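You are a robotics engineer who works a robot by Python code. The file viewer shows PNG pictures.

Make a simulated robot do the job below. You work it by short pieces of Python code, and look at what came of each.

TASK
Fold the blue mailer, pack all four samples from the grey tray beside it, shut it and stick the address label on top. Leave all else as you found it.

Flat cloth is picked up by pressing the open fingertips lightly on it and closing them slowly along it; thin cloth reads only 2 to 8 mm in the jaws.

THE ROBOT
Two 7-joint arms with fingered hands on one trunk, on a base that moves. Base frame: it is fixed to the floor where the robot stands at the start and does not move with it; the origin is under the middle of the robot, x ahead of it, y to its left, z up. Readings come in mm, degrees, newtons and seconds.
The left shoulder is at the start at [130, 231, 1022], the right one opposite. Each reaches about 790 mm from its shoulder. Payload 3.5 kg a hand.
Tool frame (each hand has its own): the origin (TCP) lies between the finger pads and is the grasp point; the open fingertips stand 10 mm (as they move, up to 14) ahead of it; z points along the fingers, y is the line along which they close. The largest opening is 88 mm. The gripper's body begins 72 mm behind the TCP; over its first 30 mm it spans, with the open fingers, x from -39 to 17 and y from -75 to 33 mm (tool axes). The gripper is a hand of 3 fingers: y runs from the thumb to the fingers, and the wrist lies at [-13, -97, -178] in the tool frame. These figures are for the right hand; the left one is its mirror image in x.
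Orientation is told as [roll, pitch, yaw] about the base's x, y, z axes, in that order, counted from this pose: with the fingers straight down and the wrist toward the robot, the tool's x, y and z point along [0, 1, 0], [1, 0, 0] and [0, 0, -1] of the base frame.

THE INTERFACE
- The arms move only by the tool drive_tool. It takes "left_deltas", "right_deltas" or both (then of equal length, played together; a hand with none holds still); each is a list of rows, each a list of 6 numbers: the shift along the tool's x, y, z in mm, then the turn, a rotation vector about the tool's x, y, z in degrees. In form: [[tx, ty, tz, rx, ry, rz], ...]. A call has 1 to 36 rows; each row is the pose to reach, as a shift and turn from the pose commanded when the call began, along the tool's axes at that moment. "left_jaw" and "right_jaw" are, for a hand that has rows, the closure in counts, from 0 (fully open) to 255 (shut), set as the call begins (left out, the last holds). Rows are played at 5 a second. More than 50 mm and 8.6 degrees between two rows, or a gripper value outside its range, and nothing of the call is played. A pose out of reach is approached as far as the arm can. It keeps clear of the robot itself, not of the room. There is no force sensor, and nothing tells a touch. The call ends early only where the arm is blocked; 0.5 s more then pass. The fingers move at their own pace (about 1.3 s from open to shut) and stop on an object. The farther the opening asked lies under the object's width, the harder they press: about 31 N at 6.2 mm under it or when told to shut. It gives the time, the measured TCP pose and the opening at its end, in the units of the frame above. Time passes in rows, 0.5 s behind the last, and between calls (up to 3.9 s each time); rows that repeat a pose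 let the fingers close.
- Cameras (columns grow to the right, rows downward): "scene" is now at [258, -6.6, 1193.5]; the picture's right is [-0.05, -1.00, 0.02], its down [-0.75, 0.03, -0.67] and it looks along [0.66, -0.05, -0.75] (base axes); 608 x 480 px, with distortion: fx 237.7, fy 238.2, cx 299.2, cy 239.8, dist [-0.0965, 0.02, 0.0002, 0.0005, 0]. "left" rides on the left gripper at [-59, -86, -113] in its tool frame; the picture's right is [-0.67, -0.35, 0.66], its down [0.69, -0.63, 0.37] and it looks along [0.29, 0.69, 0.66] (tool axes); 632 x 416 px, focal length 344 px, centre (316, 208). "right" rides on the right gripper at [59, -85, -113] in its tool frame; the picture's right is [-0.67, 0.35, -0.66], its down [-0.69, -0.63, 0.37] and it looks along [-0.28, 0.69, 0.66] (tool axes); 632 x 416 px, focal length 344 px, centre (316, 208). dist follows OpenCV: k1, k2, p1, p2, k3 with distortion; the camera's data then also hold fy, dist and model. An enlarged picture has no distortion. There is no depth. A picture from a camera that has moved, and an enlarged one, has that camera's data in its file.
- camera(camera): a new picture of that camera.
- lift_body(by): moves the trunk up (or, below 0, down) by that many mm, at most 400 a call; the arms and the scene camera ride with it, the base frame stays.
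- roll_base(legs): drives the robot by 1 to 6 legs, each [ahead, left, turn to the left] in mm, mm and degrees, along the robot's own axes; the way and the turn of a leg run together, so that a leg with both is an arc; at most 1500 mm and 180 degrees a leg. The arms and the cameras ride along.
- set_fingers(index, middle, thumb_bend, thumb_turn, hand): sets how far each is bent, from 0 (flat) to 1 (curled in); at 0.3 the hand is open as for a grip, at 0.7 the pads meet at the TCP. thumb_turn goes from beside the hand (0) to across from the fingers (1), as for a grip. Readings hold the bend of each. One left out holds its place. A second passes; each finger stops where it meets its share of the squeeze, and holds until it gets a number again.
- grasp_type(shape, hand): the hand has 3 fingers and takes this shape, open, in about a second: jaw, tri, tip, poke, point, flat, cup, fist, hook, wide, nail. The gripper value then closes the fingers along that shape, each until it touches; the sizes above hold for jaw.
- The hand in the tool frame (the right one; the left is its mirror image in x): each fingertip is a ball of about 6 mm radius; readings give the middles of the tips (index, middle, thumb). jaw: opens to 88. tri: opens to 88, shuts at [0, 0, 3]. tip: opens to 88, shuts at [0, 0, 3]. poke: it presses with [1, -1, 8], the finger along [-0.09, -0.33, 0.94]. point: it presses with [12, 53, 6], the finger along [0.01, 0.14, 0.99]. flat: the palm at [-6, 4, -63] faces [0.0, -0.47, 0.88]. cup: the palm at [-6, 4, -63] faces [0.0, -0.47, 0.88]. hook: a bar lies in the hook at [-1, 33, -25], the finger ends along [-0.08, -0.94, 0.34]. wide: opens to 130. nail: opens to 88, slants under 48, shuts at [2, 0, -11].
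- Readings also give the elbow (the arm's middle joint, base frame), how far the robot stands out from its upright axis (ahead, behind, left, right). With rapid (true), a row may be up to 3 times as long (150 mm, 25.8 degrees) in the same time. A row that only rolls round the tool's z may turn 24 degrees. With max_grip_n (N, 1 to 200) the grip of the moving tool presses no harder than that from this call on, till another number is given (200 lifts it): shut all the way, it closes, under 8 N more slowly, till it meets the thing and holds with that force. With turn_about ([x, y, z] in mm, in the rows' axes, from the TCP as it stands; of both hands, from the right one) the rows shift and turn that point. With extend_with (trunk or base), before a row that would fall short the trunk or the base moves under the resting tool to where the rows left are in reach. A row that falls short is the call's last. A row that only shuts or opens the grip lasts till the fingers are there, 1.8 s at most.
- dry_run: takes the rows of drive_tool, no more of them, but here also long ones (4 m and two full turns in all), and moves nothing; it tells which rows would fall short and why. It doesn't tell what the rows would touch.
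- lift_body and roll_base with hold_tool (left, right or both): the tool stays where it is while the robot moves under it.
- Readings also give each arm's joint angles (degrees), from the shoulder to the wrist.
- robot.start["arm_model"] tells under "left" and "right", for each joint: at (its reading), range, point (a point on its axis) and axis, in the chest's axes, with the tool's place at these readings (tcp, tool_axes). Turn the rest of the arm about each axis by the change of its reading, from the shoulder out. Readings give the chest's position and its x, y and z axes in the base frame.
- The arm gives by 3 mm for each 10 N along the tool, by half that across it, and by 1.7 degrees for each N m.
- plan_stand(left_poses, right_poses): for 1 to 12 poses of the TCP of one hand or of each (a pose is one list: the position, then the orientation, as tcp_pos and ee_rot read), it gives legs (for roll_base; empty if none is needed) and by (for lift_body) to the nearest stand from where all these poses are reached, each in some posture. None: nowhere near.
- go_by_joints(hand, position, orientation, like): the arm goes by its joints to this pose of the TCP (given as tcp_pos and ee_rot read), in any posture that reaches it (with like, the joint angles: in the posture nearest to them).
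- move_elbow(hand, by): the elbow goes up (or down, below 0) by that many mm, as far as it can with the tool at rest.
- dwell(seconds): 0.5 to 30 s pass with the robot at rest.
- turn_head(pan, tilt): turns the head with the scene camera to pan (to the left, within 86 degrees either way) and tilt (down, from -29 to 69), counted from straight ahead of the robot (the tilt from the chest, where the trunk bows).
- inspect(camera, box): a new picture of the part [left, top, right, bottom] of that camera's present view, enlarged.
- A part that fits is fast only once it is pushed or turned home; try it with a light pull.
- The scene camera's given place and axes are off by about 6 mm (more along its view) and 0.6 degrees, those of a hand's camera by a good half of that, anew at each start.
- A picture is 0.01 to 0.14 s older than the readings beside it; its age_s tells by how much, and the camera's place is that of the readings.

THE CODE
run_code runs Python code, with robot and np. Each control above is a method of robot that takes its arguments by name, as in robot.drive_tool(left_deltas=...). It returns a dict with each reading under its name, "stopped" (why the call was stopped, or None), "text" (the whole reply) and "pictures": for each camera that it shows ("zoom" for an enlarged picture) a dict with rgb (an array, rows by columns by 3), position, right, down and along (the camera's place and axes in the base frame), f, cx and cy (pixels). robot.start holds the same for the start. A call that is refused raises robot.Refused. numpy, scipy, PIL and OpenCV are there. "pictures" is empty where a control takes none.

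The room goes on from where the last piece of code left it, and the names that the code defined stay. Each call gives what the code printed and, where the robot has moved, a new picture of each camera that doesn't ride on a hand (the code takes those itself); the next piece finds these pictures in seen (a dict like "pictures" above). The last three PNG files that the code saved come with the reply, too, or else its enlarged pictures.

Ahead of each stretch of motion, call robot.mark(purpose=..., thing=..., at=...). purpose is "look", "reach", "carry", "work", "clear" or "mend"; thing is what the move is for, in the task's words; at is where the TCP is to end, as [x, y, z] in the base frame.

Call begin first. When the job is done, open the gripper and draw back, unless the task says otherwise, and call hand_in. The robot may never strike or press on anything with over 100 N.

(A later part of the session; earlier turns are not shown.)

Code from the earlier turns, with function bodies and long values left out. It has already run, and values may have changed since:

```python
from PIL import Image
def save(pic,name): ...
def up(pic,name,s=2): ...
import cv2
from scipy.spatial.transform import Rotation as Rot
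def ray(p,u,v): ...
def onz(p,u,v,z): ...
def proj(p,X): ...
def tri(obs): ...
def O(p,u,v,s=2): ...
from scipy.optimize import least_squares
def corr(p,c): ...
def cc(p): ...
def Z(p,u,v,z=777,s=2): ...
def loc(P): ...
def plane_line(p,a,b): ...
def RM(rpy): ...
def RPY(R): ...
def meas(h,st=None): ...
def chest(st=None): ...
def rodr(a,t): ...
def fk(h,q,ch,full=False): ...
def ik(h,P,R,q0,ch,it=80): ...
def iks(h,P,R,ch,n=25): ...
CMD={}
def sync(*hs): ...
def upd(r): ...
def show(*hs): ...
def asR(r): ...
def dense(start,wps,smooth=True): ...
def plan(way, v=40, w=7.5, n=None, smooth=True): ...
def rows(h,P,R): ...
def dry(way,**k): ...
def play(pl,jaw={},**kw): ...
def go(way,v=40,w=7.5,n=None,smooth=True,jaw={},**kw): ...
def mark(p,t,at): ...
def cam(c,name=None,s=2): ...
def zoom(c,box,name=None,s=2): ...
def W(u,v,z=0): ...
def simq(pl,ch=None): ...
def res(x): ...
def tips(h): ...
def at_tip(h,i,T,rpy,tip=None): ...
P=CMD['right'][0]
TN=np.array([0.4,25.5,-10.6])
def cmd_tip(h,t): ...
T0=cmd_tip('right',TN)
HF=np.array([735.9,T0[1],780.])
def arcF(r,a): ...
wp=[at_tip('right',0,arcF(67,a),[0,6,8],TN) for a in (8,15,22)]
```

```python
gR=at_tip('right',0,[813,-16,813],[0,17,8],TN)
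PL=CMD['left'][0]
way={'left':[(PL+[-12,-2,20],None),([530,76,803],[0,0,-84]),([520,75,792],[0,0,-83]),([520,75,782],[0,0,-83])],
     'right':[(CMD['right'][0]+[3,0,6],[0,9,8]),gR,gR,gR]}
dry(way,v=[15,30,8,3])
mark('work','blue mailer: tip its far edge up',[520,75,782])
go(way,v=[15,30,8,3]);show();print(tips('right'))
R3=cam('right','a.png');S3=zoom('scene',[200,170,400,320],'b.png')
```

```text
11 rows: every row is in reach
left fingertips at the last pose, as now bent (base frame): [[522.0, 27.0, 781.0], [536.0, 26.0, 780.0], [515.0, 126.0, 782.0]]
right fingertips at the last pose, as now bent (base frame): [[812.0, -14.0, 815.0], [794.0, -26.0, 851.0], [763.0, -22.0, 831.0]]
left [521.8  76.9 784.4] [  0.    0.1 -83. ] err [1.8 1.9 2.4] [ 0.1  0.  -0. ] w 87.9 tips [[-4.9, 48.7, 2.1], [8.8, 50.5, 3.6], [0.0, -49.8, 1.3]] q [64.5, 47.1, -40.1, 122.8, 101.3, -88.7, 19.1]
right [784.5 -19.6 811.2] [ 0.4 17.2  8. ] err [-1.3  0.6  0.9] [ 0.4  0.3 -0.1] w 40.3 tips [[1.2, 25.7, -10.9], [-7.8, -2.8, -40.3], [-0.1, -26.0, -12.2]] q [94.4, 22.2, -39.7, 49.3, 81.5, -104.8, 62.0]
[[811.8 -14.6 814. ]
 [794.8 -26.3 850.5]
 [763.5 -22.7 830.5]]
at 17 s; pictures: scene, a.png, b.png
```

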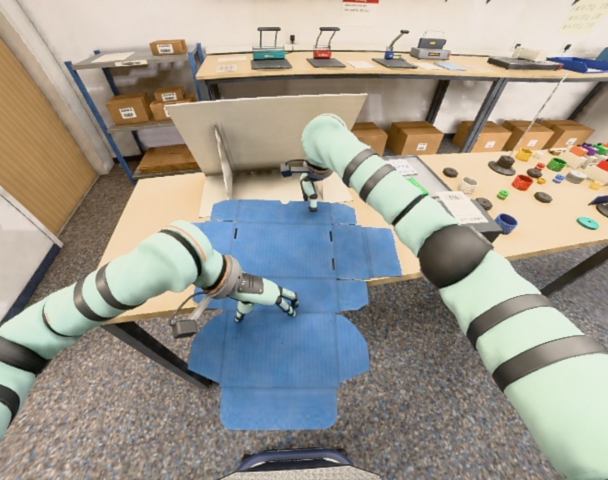

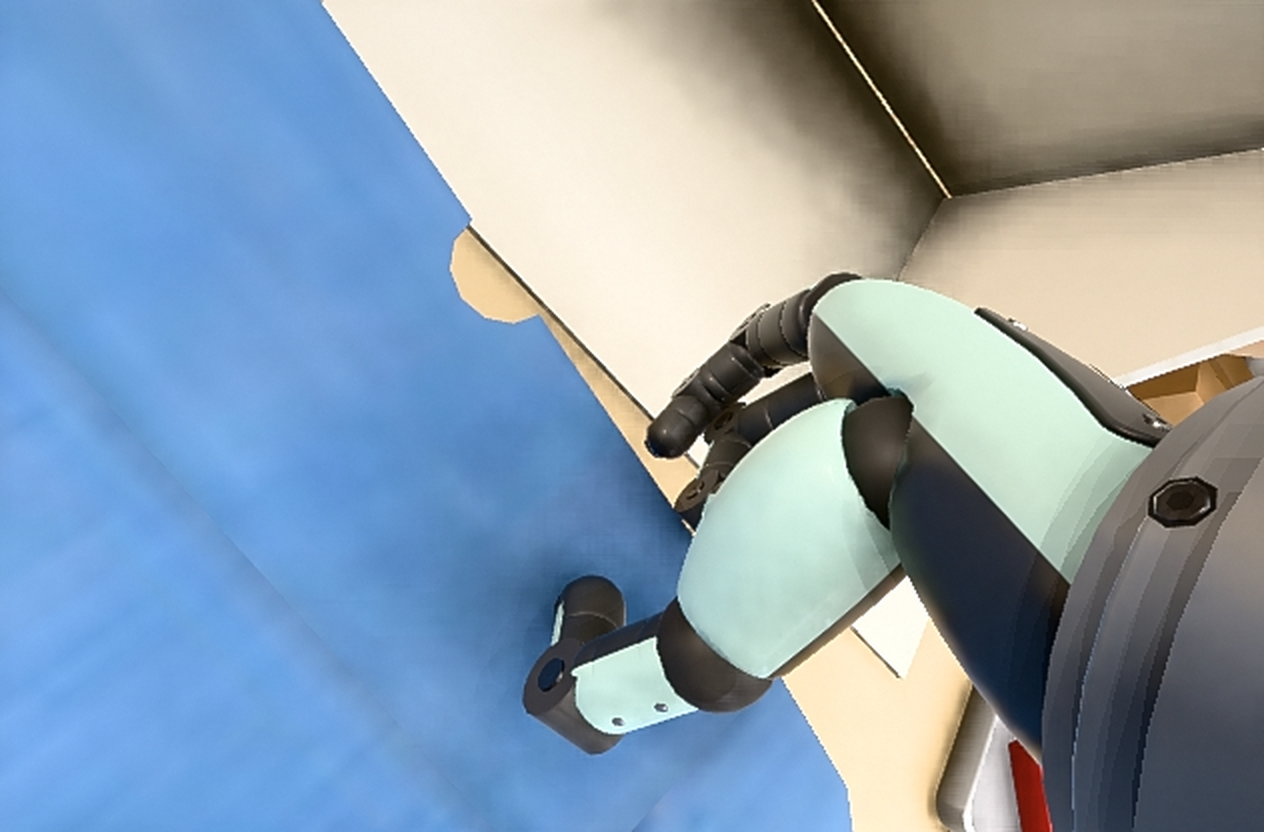

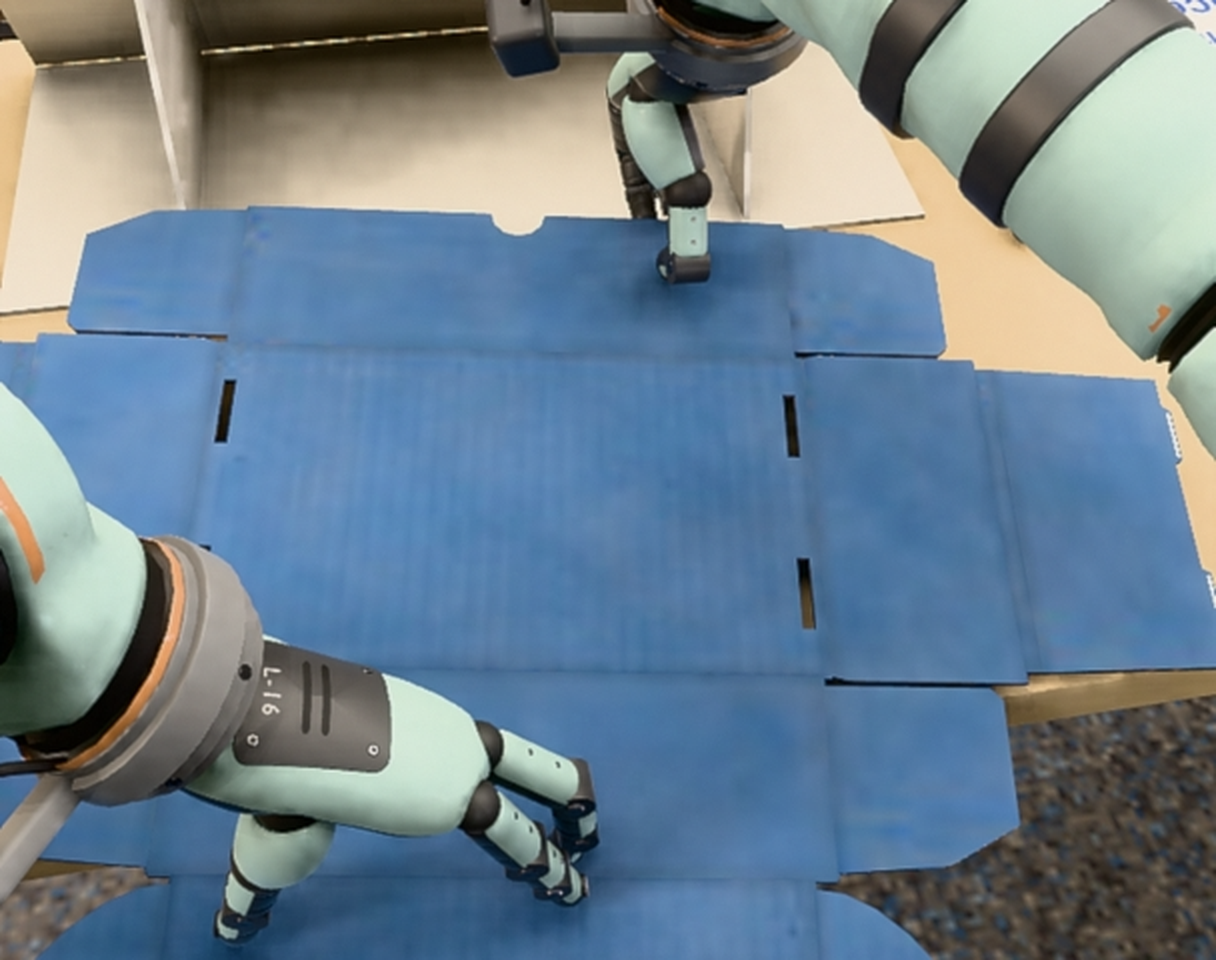

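```python
SC=0.99
def Hm(axis,pt,ang):
    R=rodr(np.array(axis,float),np.radians(ang));M=np.eye(4);M[:3,:3]=R;M[:3,3]=np.array(pt,float)-R@np.array(pt,float);return M
def mir(poly): return poly+[(u,-v) for u,v in poly[::-1]]
PAN={'base':(None,None,None,mir([(66.5,115.2),(-66.5,115.2)])),
 'F':('base',(0,-1,0),(66.5,0),[(66.5,111),(134.8,111),(134.8,11),(125,5),(125,-5),(134.8,-11),(134.8,-111),(66.5,-111)]),
 'B':('base',(0,1,0),(-66.5,0),mir([(-66.5,111),(-136.3,111)])),
 'lid':('B',(0,1,0),(-136.5,0),mir([(-136.5,103.2),(-266.3,103.2)])),
 'tuck':('lid',(0,1,0),(-266.3,0),mir([(-266.3,98.6),(-311,97.7),(-323,90),(-328,75)]))}
for s,n in ((1,'L'),(-1,'R')):
    f=lambda P:[(u,s*v) for u,v in P]
    PAN['Fe'+n]=('F',(s,0,0),(0,111*s),f([(69.5,111),(69.5,170),(73,173.3),(117,173.3),(130.4,148.6),(132.5,111)]))
    PAN['Be'+n]=('B',(s,0,0),(0,111*s),f([(-69.5,111),(-69.5,170),(-73,173.3),(-117,173.3),(-130.4,148.6),(-132.5,111)]))
    PAN['o'+n]=('base',(s,0,0),(0,115.2*s),f([(68,115.2),(68,183),(-68,183),(-68,115.2)]))
    PAN['b'+n]=('o'+n,(s,0,0),(0,183*s),f([(64,183),(64,189),(-64,189),(-64,183)]))
    PAN['i'+n]=('b'+n,(s,0,0),(0,189*s),f([(64,189),(61.3,255.4),(49,255.4),(47,258.5),(24,258.5),(22,255.4),(-22,255.4),(-24,258.5),(-47,258.5),(-49,255.4),(-61.3,255.4),(-64,189)]))
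    PAN['d'+n]=('lid',(s,0,0),(0,103.2*s),f([(-138,103.2),(-143,122),(-153,137),(-170,151),(-193,162),(-238.3,161.6),(-259,103.5)]))
def frames(S):
    M=np.eye(4);M[:3,:3]=Rot.from_euler('xyz',[S.get('rx',0),S.get('ry',0),S.get('rz',0)],degrees=True).as_matrix()*SC;M[:3,3]=[S['x'],S['y'],S['z']]
    Fm={'base':M}
    for k,(par,ax,pt,poly) in PAN.items():
        if par: Fm[k]=Fm[par]@Hm(ax,(pt[0],pt[1],0),S.get(k,0))
    return Fm
def BP(S,pan,u,v,w=0): return (frames(S)[pan]@[u,v,w,1])[:3]
def fit(S,free,obs,verbose=True):
    def rs(x):
        T=dict(S);T.update(zip(free,x));Fm=frames(T);r=[]
        for (pan,u,v,*w),p,a,b in obs:
            r+=list(proj(cc(p),(Fm[pan]@[u,v,w[0] if w else 0,1])[:3])[0]*2+.5-[a,b])
        return np.r_[r,(np.array(x)-[S.get(k,0) for k in free])*0.01]
    so=least_squares(rs,[S.get(k,0) for k in free],loss='soft_l1',f_scale=3);T=dict(S);T.update(zip(free,so.x))
    if verbose: print({k:round(float(v),1) for k,v in T.items()},'res',np.hypot(*so.fun[:2*len(obs)].reshape(-1,2).T).round(0))
    return T
def overlay(p,S,name,extra=[]):
    im=np.array(Image.fromarray(p['rgb']).resize((p['rgb'].shape[1]*2,p['rgb'].shape[0]*2),Image.LANCZOS));Fm=frames(S);q=cc(p)
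    polys=[(k,PAN[k][3]) for k in PAN]+[('base',[(a*21.4,b*105),(a*49.2,b*105),(a*49.2,b*109.7),(a*21.4,b*109.7)]) for a in(1,-1) for b in(1,-1)]
    for k,poly in polys:
        Pw=np.array([(Fm[k]@[u,v,0,1])[:3] for u,v in poly])
        for A,B in zip(Pw,np.roll(Pw,-1,0)):
            Ls=np.linspace(A,B,12);Ls=Ls[(Ls-q['position'])@q['along']>15]
            if len(Ls)>1: cv2.polylines(im,[np.clip(proj(q,Ls)*2+.5,-9000,9000).round().astype(np.int32)],False,(255,40,40),1,cv2.LINE_AA)
    for E in extra: cv2.circle(im,tuple(int(x) for x in proj(q,E)[0]*2+.5),5,(0,255,0),1)
    Image.fromarray(im).save(name)
S={'x':665,'y':44,'z':790,'rz':-2,'ry':-8}
obs=[(('F',134.8,11),S3,491,214),(('F',134.8,-11),S3,545,216),(('F',134.8,11),R3,471,219),(('F',134.8,-11),R3,540,315),(('F',134.8,-111),S3,782,226),(('F',134.8,111),S3,248,207),
(('oR',68,-183),S3,973,361),(('oR',-68,-183),S3,1027,682),(('oL',68,183),S3,38,335),(('BeR',-117,-173.3),S3,1018,826),(('base',49.2,109.7),S3,224,380),(('base',-49.2,-109.7),S3,816,629)]
S=fit(S,['x','y','z','rx','ry','rz'],obs);print(BP(S,'F',134.8,-60),BP(S,'F',66.5,-60),BP(S,'F',90,-66),tips('right'))
overlay(S3,S,'a.png')
```

```text
{'x': 663.3, 'y': 43.4, 'z': 801.1, 'rz': -2.1, 'ry': -12.2, 'rx': 2.4} res [1. 2. 6. 5. 4. 2. 2. 3. 1. 5. 1. 2.]
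[791.9 -20.7 826.9] [725.9 -18.3 812.6] [748.4 -25.1 817.2] [[811.8 -14.6 814. ]
 [794.8 -26.3 850.5]
 [763.5 -22.7 830.5]]
at 17 s; pictures: a.png
```

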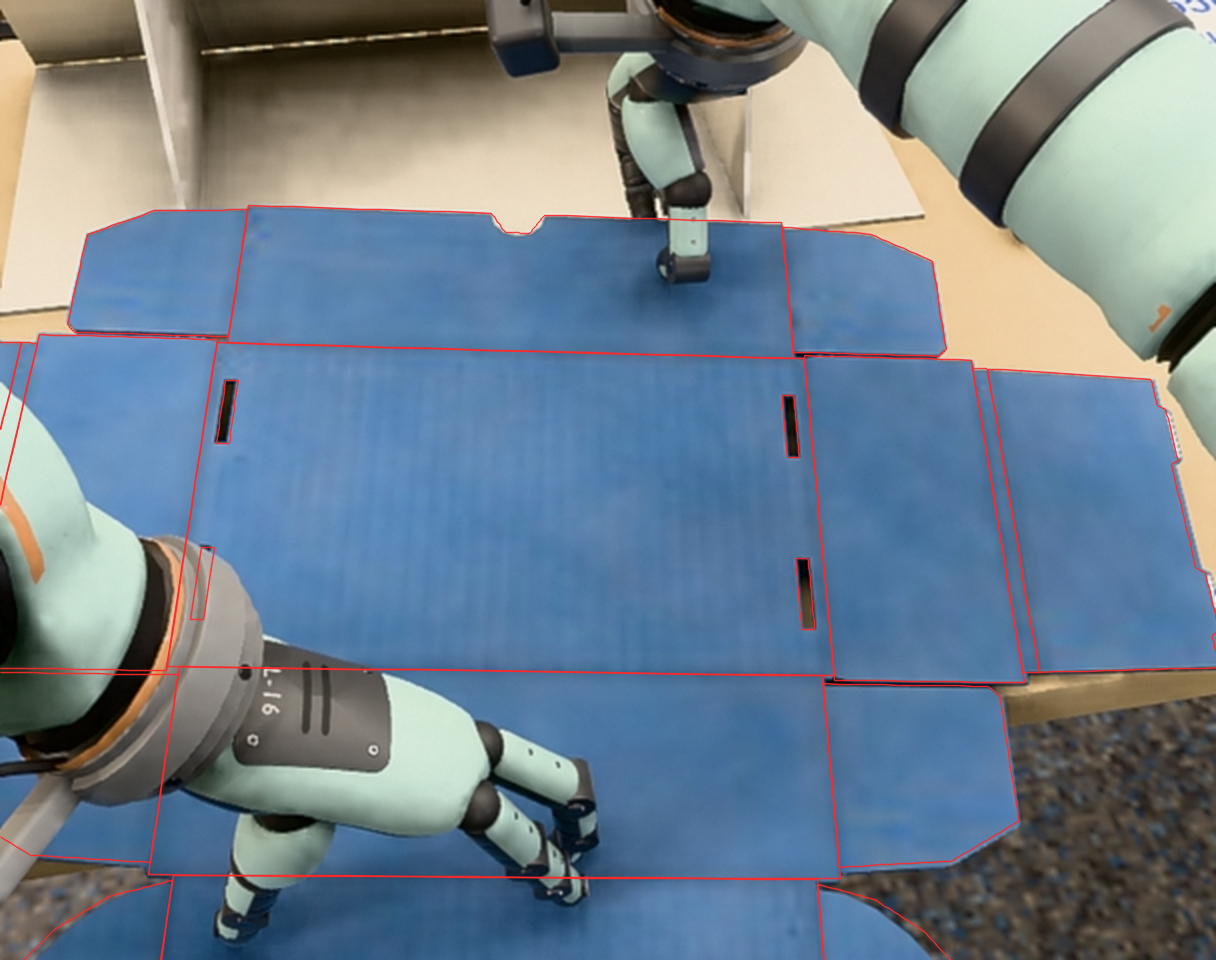

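```python
P=CMD['right'][0]
mark('reach','blue mailer: finger under the far wall',P+[-27,0,-6])
go({'right':[(P+[-27,0,-6],None)]},v=9)
mark('work','blue mailer: hold the base down',[649,94,786.5])
go({'left':[([528,77,812],[0,0,-84]),([630,91,822],[0,-1,-91]),([647,94,808],[0,-1,-92]),([649,94,786.5],[0,-1,-92])]},v=[20,35,15,6]);show();print(tips('right'),tips('left'))
R3=cam('right','a.png');S3=zoom('scene',[200,170,400,320],'b.png')
```

```text
left [650.8  95.  795.1] [  0.1  -1.8 -91.9] err [1.8 1.  8.6] [-0.8 -0.1  0.1] w 86.9 tips [[-4.9, 48.7, 2.1], [10.1, 50.3, 2.5], [-0.3, -50.8, 0.8]] q [73.8, 40.4, -36.1, 87.8, 117.8, -95.5, -12.3]
right [755.5 -19.9 803. ] [ 0.3 17.5  8.1] err [-3.3  0.3 -1.3] [0.2 0.5 0. ] w 41.2 tips [[0.0, 26.7, -10.1], [-8.2, -3.5, -40.3], [-0.1, -26.0, -12.2]] q [89.5, 25.4, -40.0, 62.5, 84.3, -110.8, 71.2]
[[783.7 -15.9 804.6]
 [765.4 -27.  842.4]
 [734.6 -23.  822.5]] [[644.3  46.4 794.5]
 [659.2  44.3 794.2]
 [652.2 145.7 792.7]]
at 20 s; pictures: scene, a.png, b.png
```

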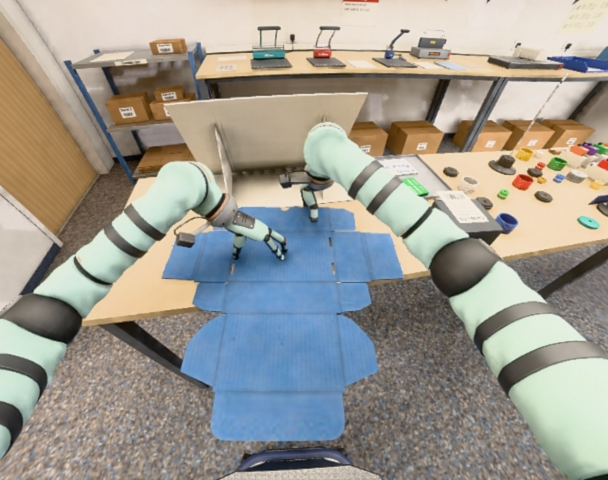

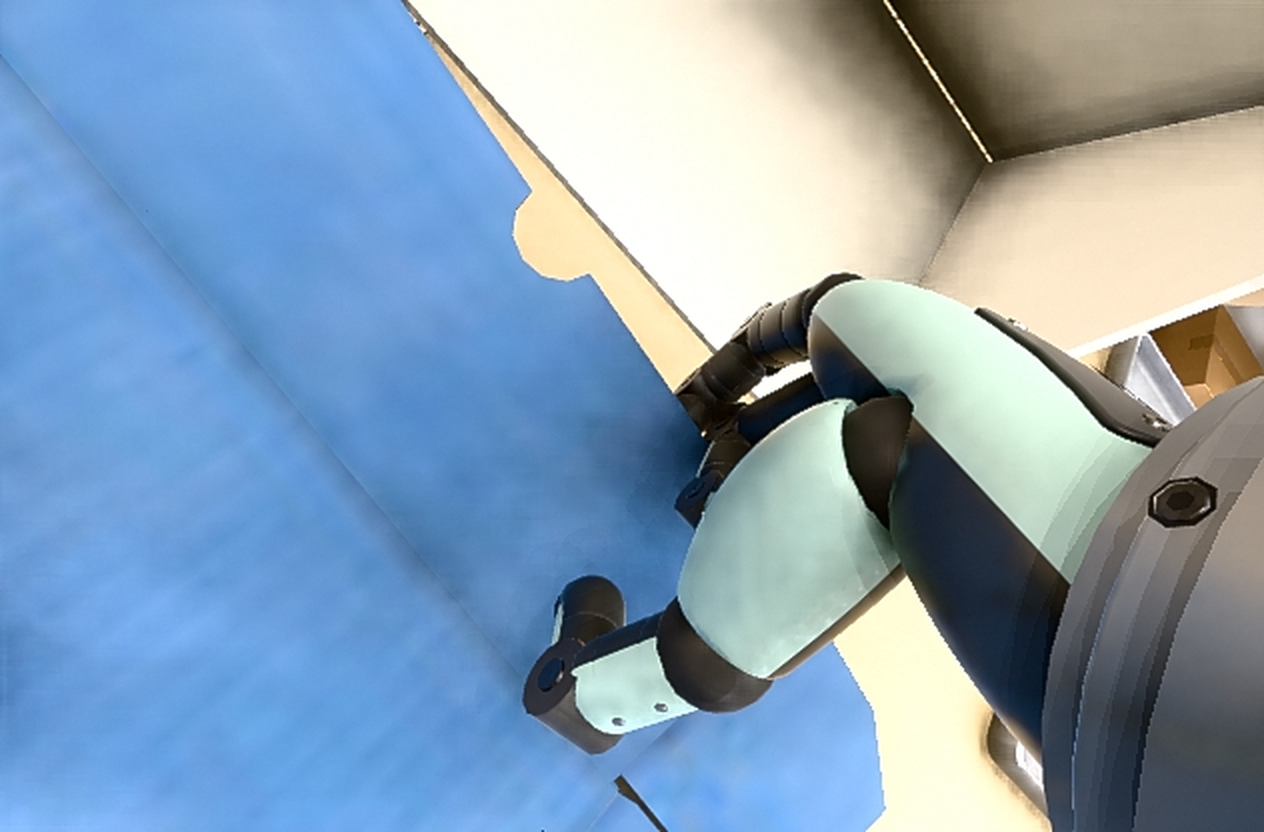

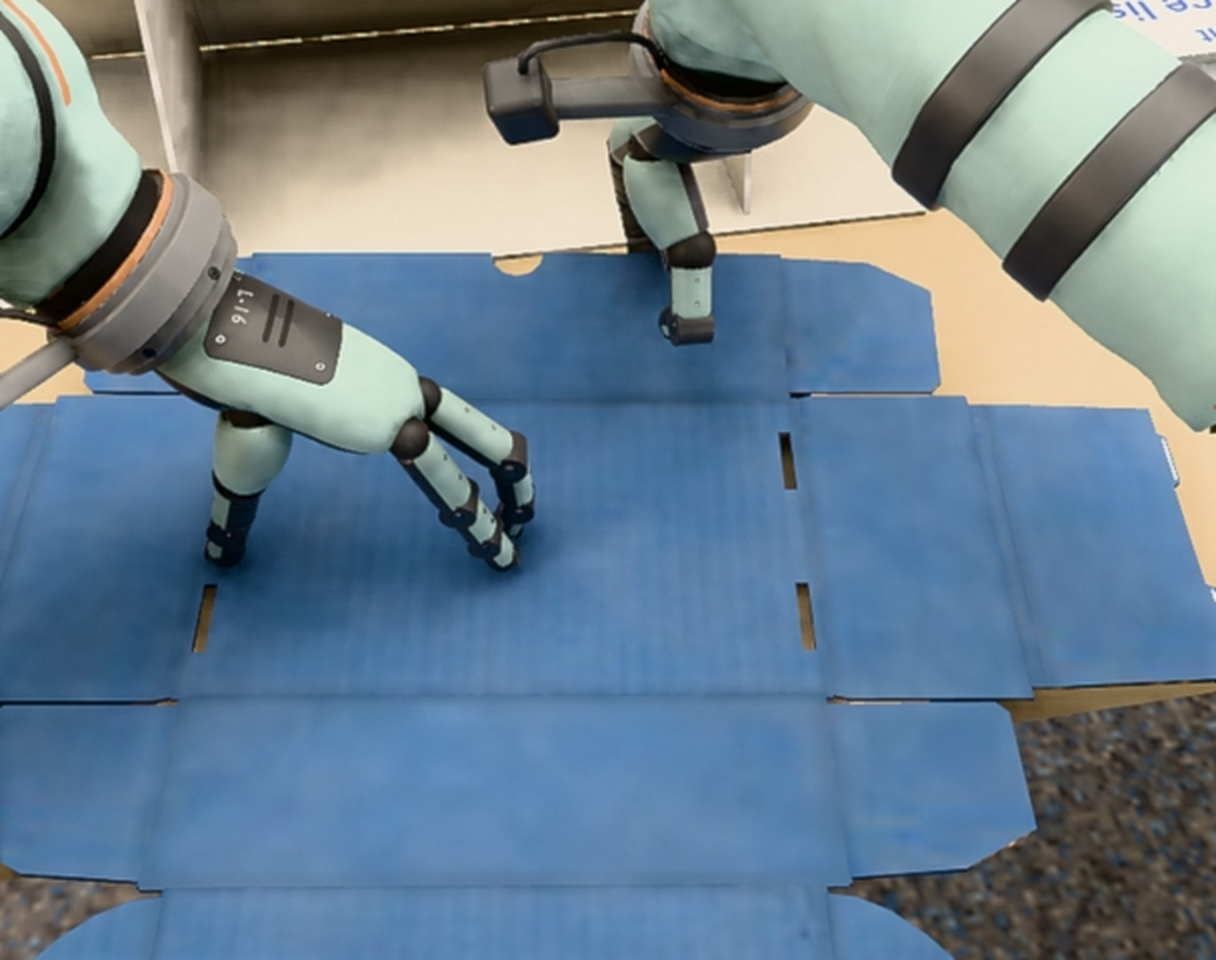

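```python
upd(robot.dwell(seconds=0.5));show()
R3=cam('right');S3=zoom('scene',[200,170,400,320]);L3=cam('left','b.png');S4=cam('scene','c.png')
obs=[(('F',134.8,11),S3,491,254),(('F',134.8,-11),S3,543,254),(('F',134.8,11),R3,531,191),(('F',134.8,-11),R3,590,274),(('F',134.8,-111),S3,780,255),(('F',134.8,111),S3,252,254),
(('oR',68,-183),S3,966,397),(('oR',-68,-183),S3,1034,697),(('oL',68,183),S3,57,396),(('BeR',-117,-173.3),S3,1035,828),(('base',-49.2,109.7),S3,191,652),(('base',-49.2,-109.7),S3,816,650),(('base',49.2,-109.7),S3,792,432),(('B',-136.3,-111),S3,851,885),(('B',-136.3,111),S3,138,889),(('iR',61.3,-255.4),S3,1148,408),(('FeR',117,-173.3),S3,929,290),(('FeR',117,-173.3),R3,873,706)]
S=fit(S,['x','y','z','rx','ry','rz','F','B'],obs);print(BP(S,'F',134.8,-60),BP(S,'F',66.5,-60),BP(S,'base',-66.5,-111),BP(S,'base',-66.5,111),BP(S,'base',66.5,111))
overlay(S4,S,'c.png');overlay(L3,S,'b.png')
```

```text
left [651.2  95.1 795.1] [  0.2  -1.9 -91.8] err [2.2 1.1 8.6] [-0.9 -0.2  0.2] w 87.7 tips [[-4.9, 48.7, 2.1], [8.2, 48.9, 3.4], [-0.3, -50.8, 0.8]] q [73.7, 40.4, -36.0, 87.8, 117.8, -95.4, -12.3]
right [755.6 -19.8 803.2] [ 0.3 17.5  8.1] err [-3.2  0.4 -1.1] [0.2 0.5 0. ] w 40.5 tips [[-0.3, 25.9, -9.9], [-8.2, -3.5, -40.3], [-0.1, -26.0, -12.2]] q [89.5, 25.4, -40.0, 62.5, 84.3, -110.8, 71.2]
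{'x': 658.3, 'y': 43.9, 'z': 785.5, 'rz': -1.9, 'ry': -4.3, 'rx': 0.2, 'F': 12.2, 'B': 4.2} res [ 0.  0.  3.  3.  2.  2.  2.  3.  3.  2.  3.  1.  3.  1.  2.  4.  3. 99.]
[786.8 -19.8 809.5] [722.  -17.6 790.2] [589.1 -63.9 780.1] [596.2 155.8 780.9] [727.4 151.6 790.9]
at 21 s; pictures: scene, c.png, b.png
```

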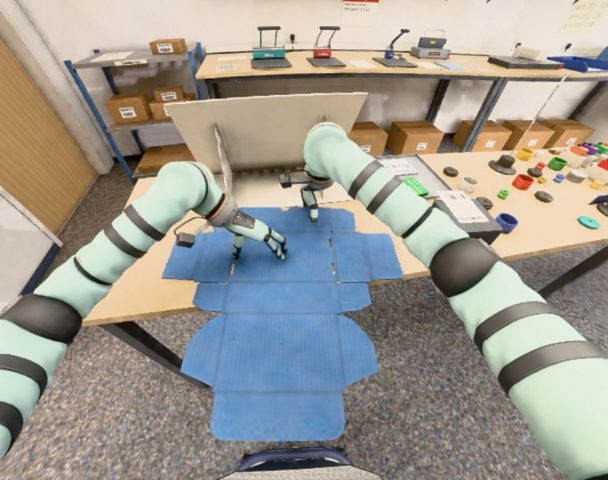

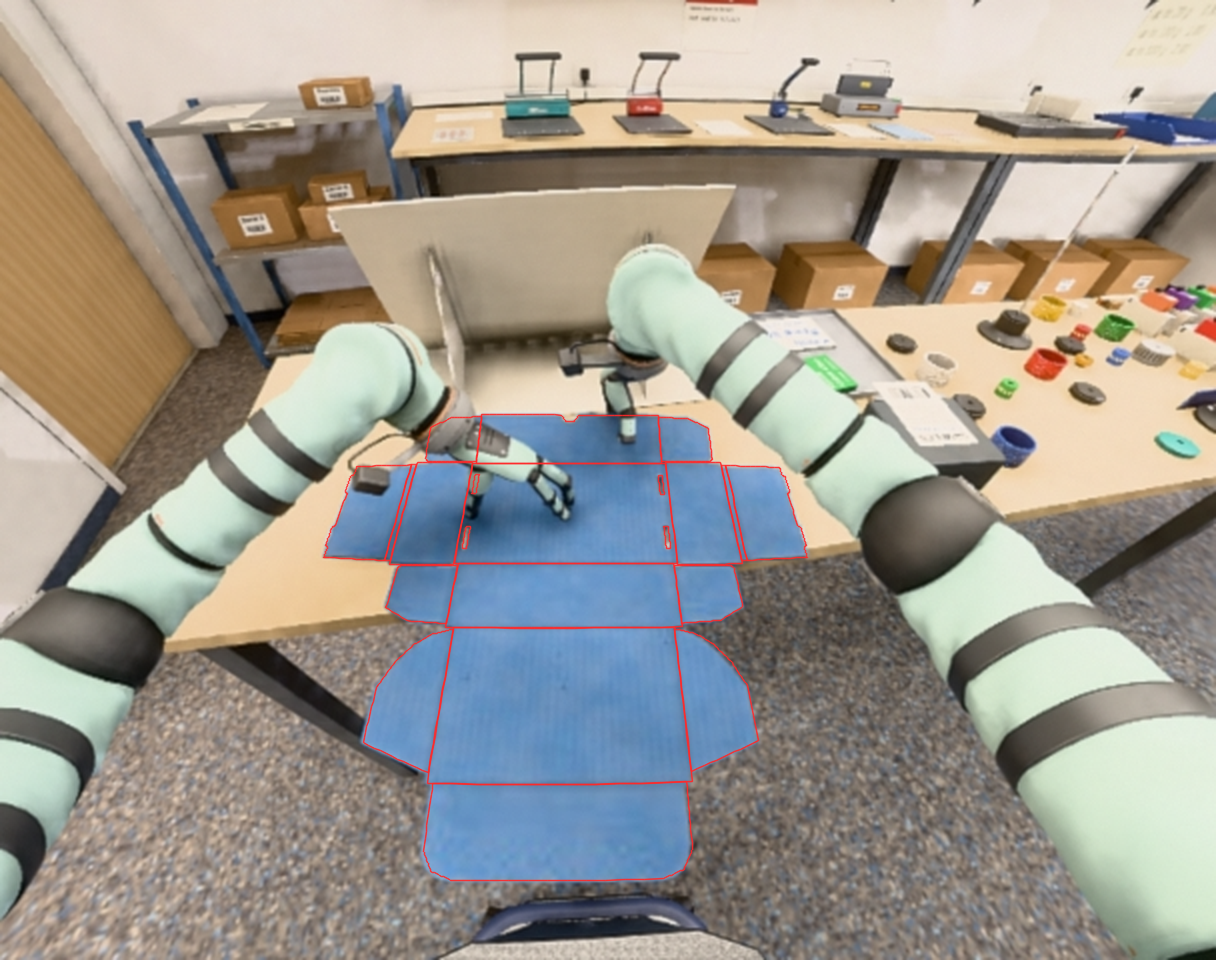

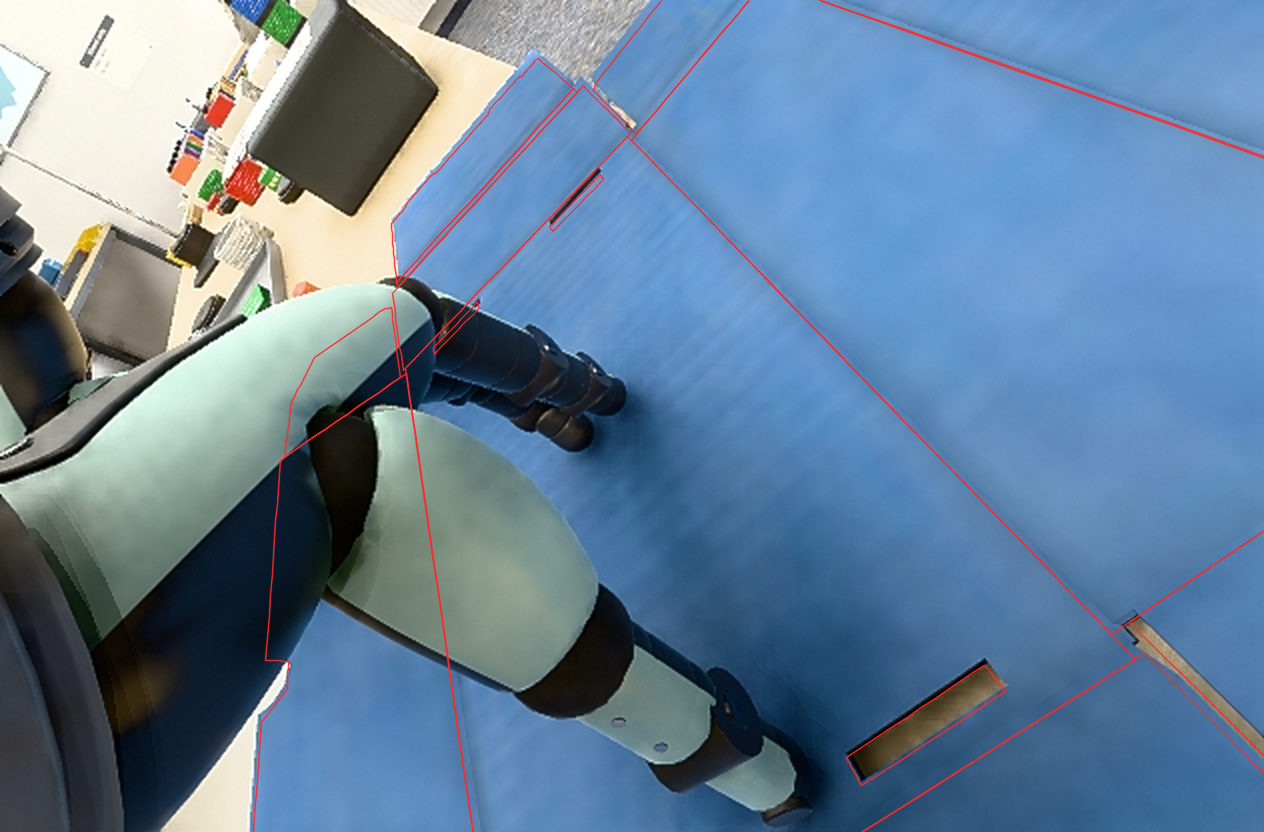

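```python
T0=cmd_tip('right',TN);print(T0)
HF=np.array([723.,T0[1]-2,783.])
wp=[at_tip('right',0,arcF(r,a),[0,p,8],TN) for r,a,p in ((62,30,16),(60,40,14),(59,50,12),(58,60,10),(58,68,8))]
mark('work','blue mailer: raise the far wall',wp[-1][0])
go({'right':wp},v=7);show();print(tips('right'))
R3=cam('right','a.png');S3=zoom('scene',[200,170,400,320],'b.png')
```

```text
[786. -16. 807.]
left [651.   94.6 791.9] [  0.   -1.4 -92.2] err [2.  0.6 5.4] [-0.4  0.  -0.2] w 78.0 tips [[-4.9, 48.7, 2.1], [9.1, 50.4, 3.4], [0.0, -47.6, 1.2]] q [73.9, 40.1, -36.5, 87.4, 117.9, -95.8, -12.5]
right [717.3 -22.3 830.9] [0.4 8.  8. ] err [-1.  -0.2  1.1] [ 0.4  0.1 -0.1] w 38.9 tips [[1.6, 24.1, -11.1], [-7.4, -2.9, -39.1], [-0.1, -26.0, -12.2]] q [83.9, 33.1, -40.2, 87.5, 83.6, -115.3, 85.4]
[[742.3 -17.3 838.5]
 [720.9 -29.5 870. ]
 [693.5 -25.8 846.6]]
at 24 s; pictures: scene, a.png, b.png
```

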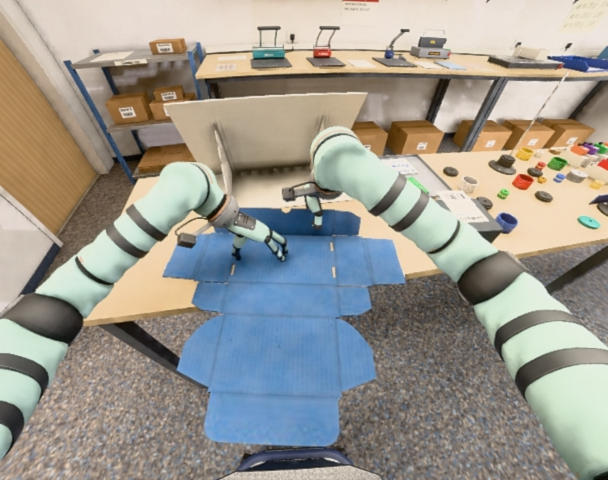

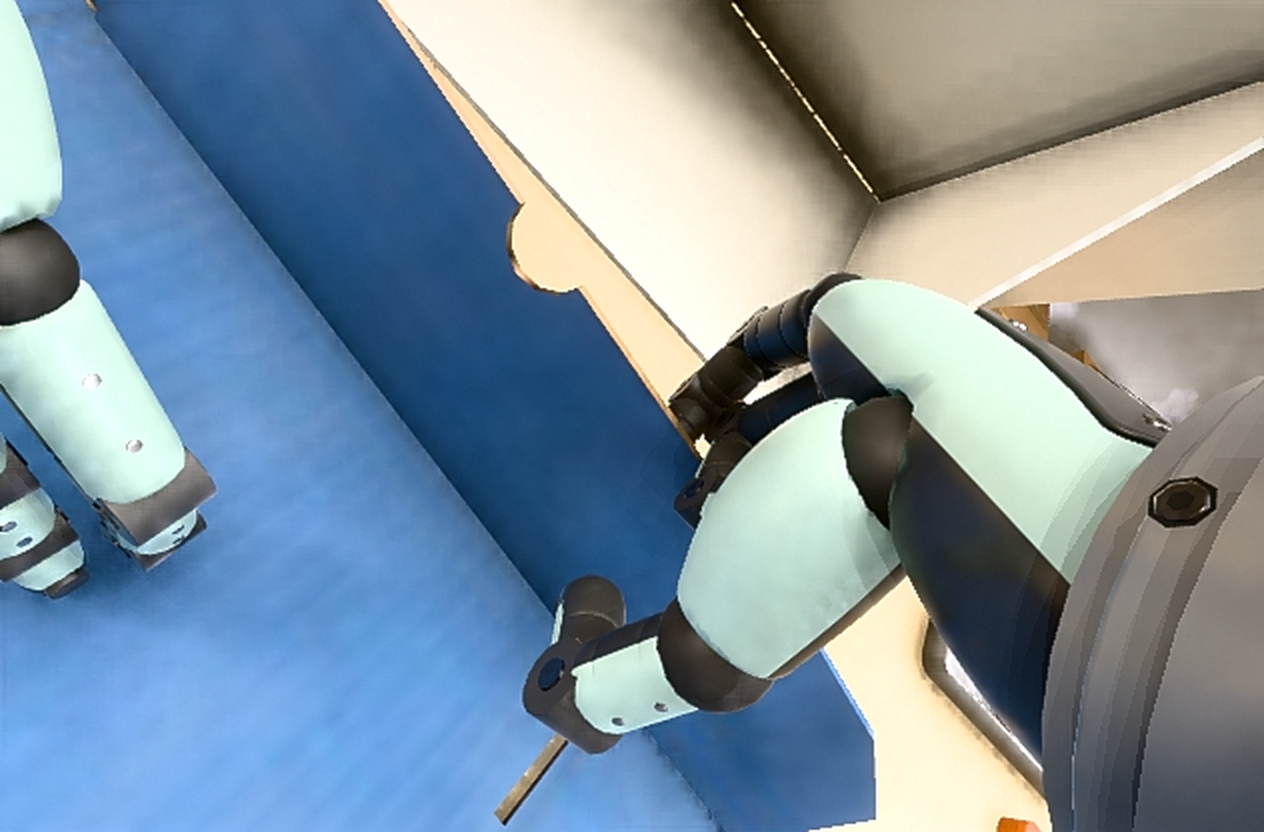

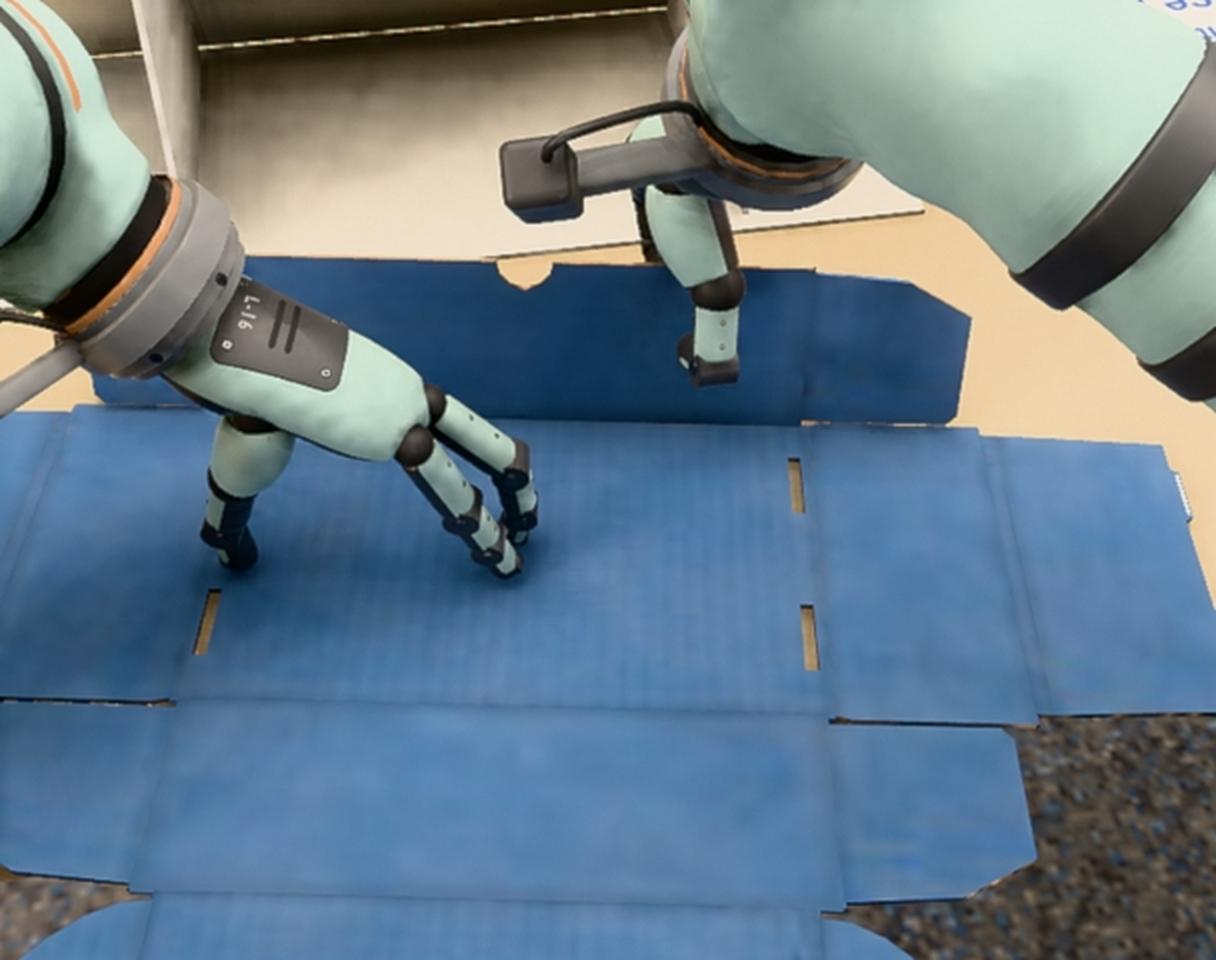

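```python
obs=[(('F',134.8,11),S3,497,263),(('F',134.8,-11),S3,552,264),(('F',134.8,11),R3,521,204),(('F',134.8,-11),R3,579,290),(('F',134.8,-111),S3,815,269),
(('oR',68,-183),S3,977,429),(('oR',-68,-183),S3,1038,723),(('oL',68,183),S3,74,406),(('BeR',-117,-173.3),S3,1038,860),(('base',-49.2,109.7),S3,193,655),(('base',-49.2,-109.7),S3,820,671),(('base',49.2,-109.7),S3,801,458),(('B',-136.3,-111),S3,847,906),(('B',-136.3,111),S3,128,890),(('iR',61.3,-255.4),S3,1162,446),(('FeR',117,-173.3),S3,971,318),(('FeR',117,-173.3),R3,873,737)]
S=fit(S,['x','y','z','rx','ry','rz','F','B'],obs);print(BP(S,'F',134.8,-60),BP(S,'F',66.5,-60),BP(S,'F',66.5,0))
```

```text
{'x': 652.1, 'y': 41.7, 'z': 782.3, 'rz': -4.1, 'ry': 0.5, 'rx': -0.6, 'F': 30.7, 'B': 1.3} res [ 7.  5. 34. 19. 17.  1.  2.  5.  4.  2.  1.  3.  3.  4.  1. 21. 25.]
[771.8 -26.1 816.4] [713.5 -22.3 782.3] [717.8  36.9 781.7]
at 24 s; pictures: none, as the robot has not moved
```

```python
S['F']=78
S=fit(S,['x','y','z','rx','ry','rz','F','B'],obs);print(BP(S,'F',134.8,-60),BP(S,'F',66.5,-60),BP(S,'F',66.5,0))
```

```text
{'x': 653.5, 'y': 41.3, 'z': 781.0, 'rz': -3.9, 'ry': 0.1, 'rx': 0.0, 'F': 69.0, 'B': 1.2} res [ 2.  2.  3.  1.  2.  3.  0.  2.  5.  1.  1.  4.  2.  1.  5.  2. 74.]
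[739.6 -24.1 843.8] [715.2 -22.4 780.8] [719.2  36.9 780.8]
at 24 s; pictures: none, as the robot has not moved
```

```python
def mark_tips(p,name,hs=('left','right')):
    overlay(p,S,name,extra=[t for h in hs for t in tips(h)])
za=zoom('scene',[225,225,305,275]);mark_tips(za,'a.png')
zb=zoom('left',[250,150,440,416]);mark_tips(zb,'b.png',['left'])
zc=cam('right');mark_tips(zc,'c.png')
```

```text
at 27 s; pictures: a.png, b.png, c.png
```

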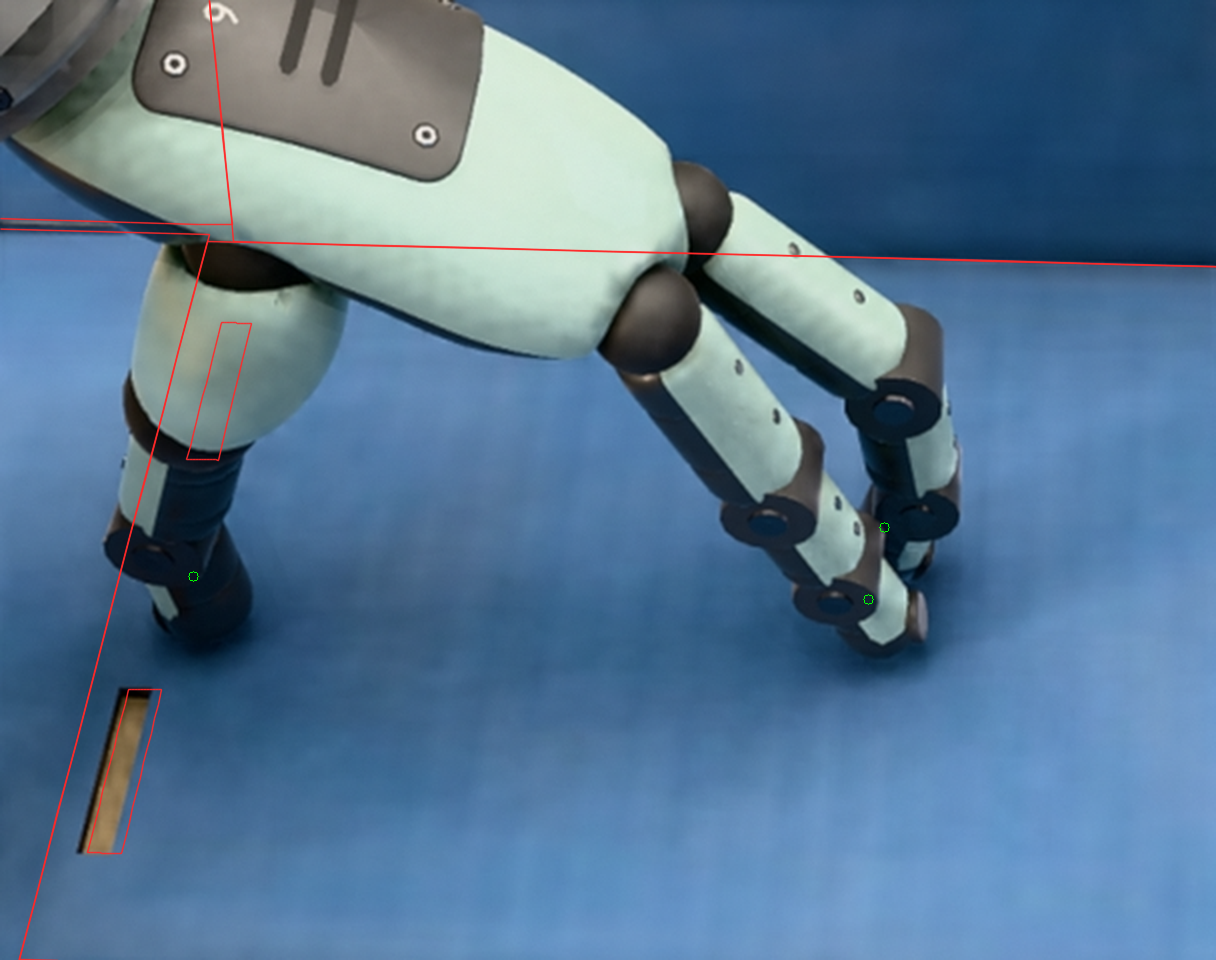

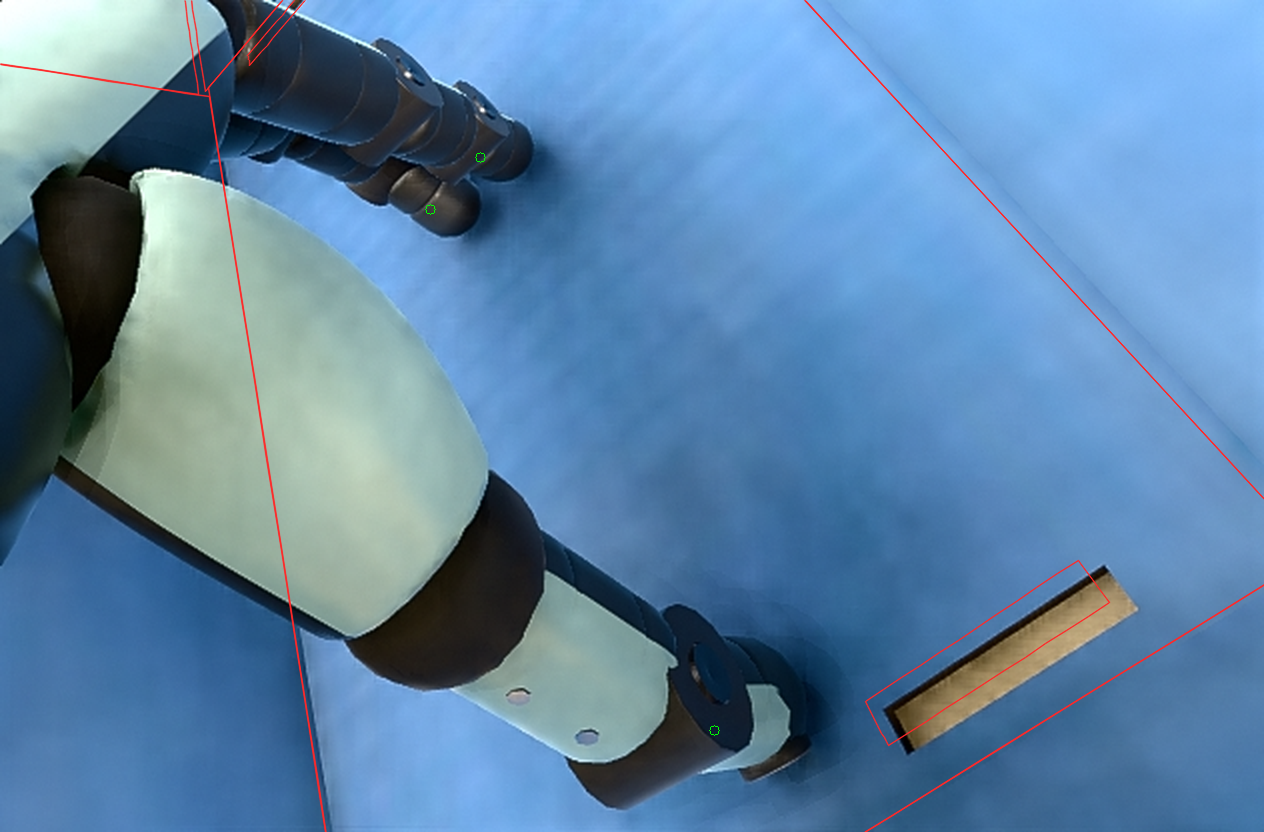

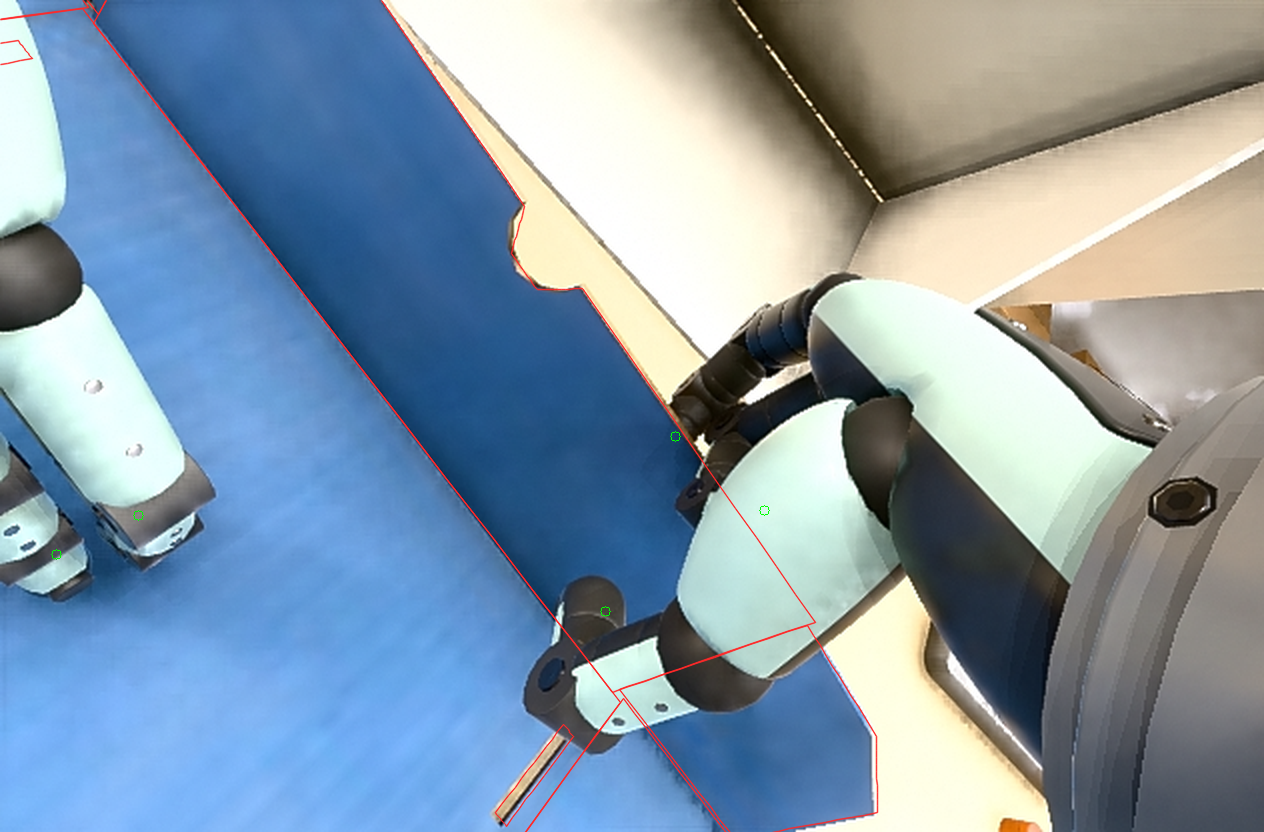

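```python
HF=np.array([715.,-19,781.])
wp=[at_tip('right',0,arcF(r,a),[0,p,8],TN) for r,a,p in ((60,78,6),(58,90,4),(57,102,2),(57,110,1),(57,117,0))]
PL=CMD['left'][0]+[0,0,-1.5]
mark('work','blue mailer: fold the far wall past upright',wp[-1][0])
go({'right':wp,'left':[(PL,None)]*5},v=7);show();print(tips('right'))
R3=cam('right','a.png');S3=zoom('scene',[200,170,400,320],'b.png')
```

```text
left [649.9  95.3 792.2] [  0.1  -1.8 -92.2] err [0.9 1.3 7.2] [-0.8 -0.1 -0.2] w 77.9 tips [[-4.9, 48.7, 2.1], [10.0, 48.3, 3.6], [-1.2, -46.2, 1.3]] q [73.7, 40.1, -36.3, 87.3, 117.8, -95.6, -12.8]
right [662.3 -21.6 823.4] [ 0.5 -0.1  7.9] err [-1.6  1.3  2.2] [ 0.5 -0.  -0.1] w 39.8 tips [[1.2, 25.1, -11.3], [-7.4, -2.9, -39.1], [-0.1, -26.0, -12.2]] q [76.8, 38.3, -42.4, 108.8, 78.4, -117.7, 98.2]
[[687.  -17.1 834.8]
 [660.4 -29.7 862.4]
 [636.6 -25.4 835.6]]
at 30 s; pictures: scene, a.png, b.png
```

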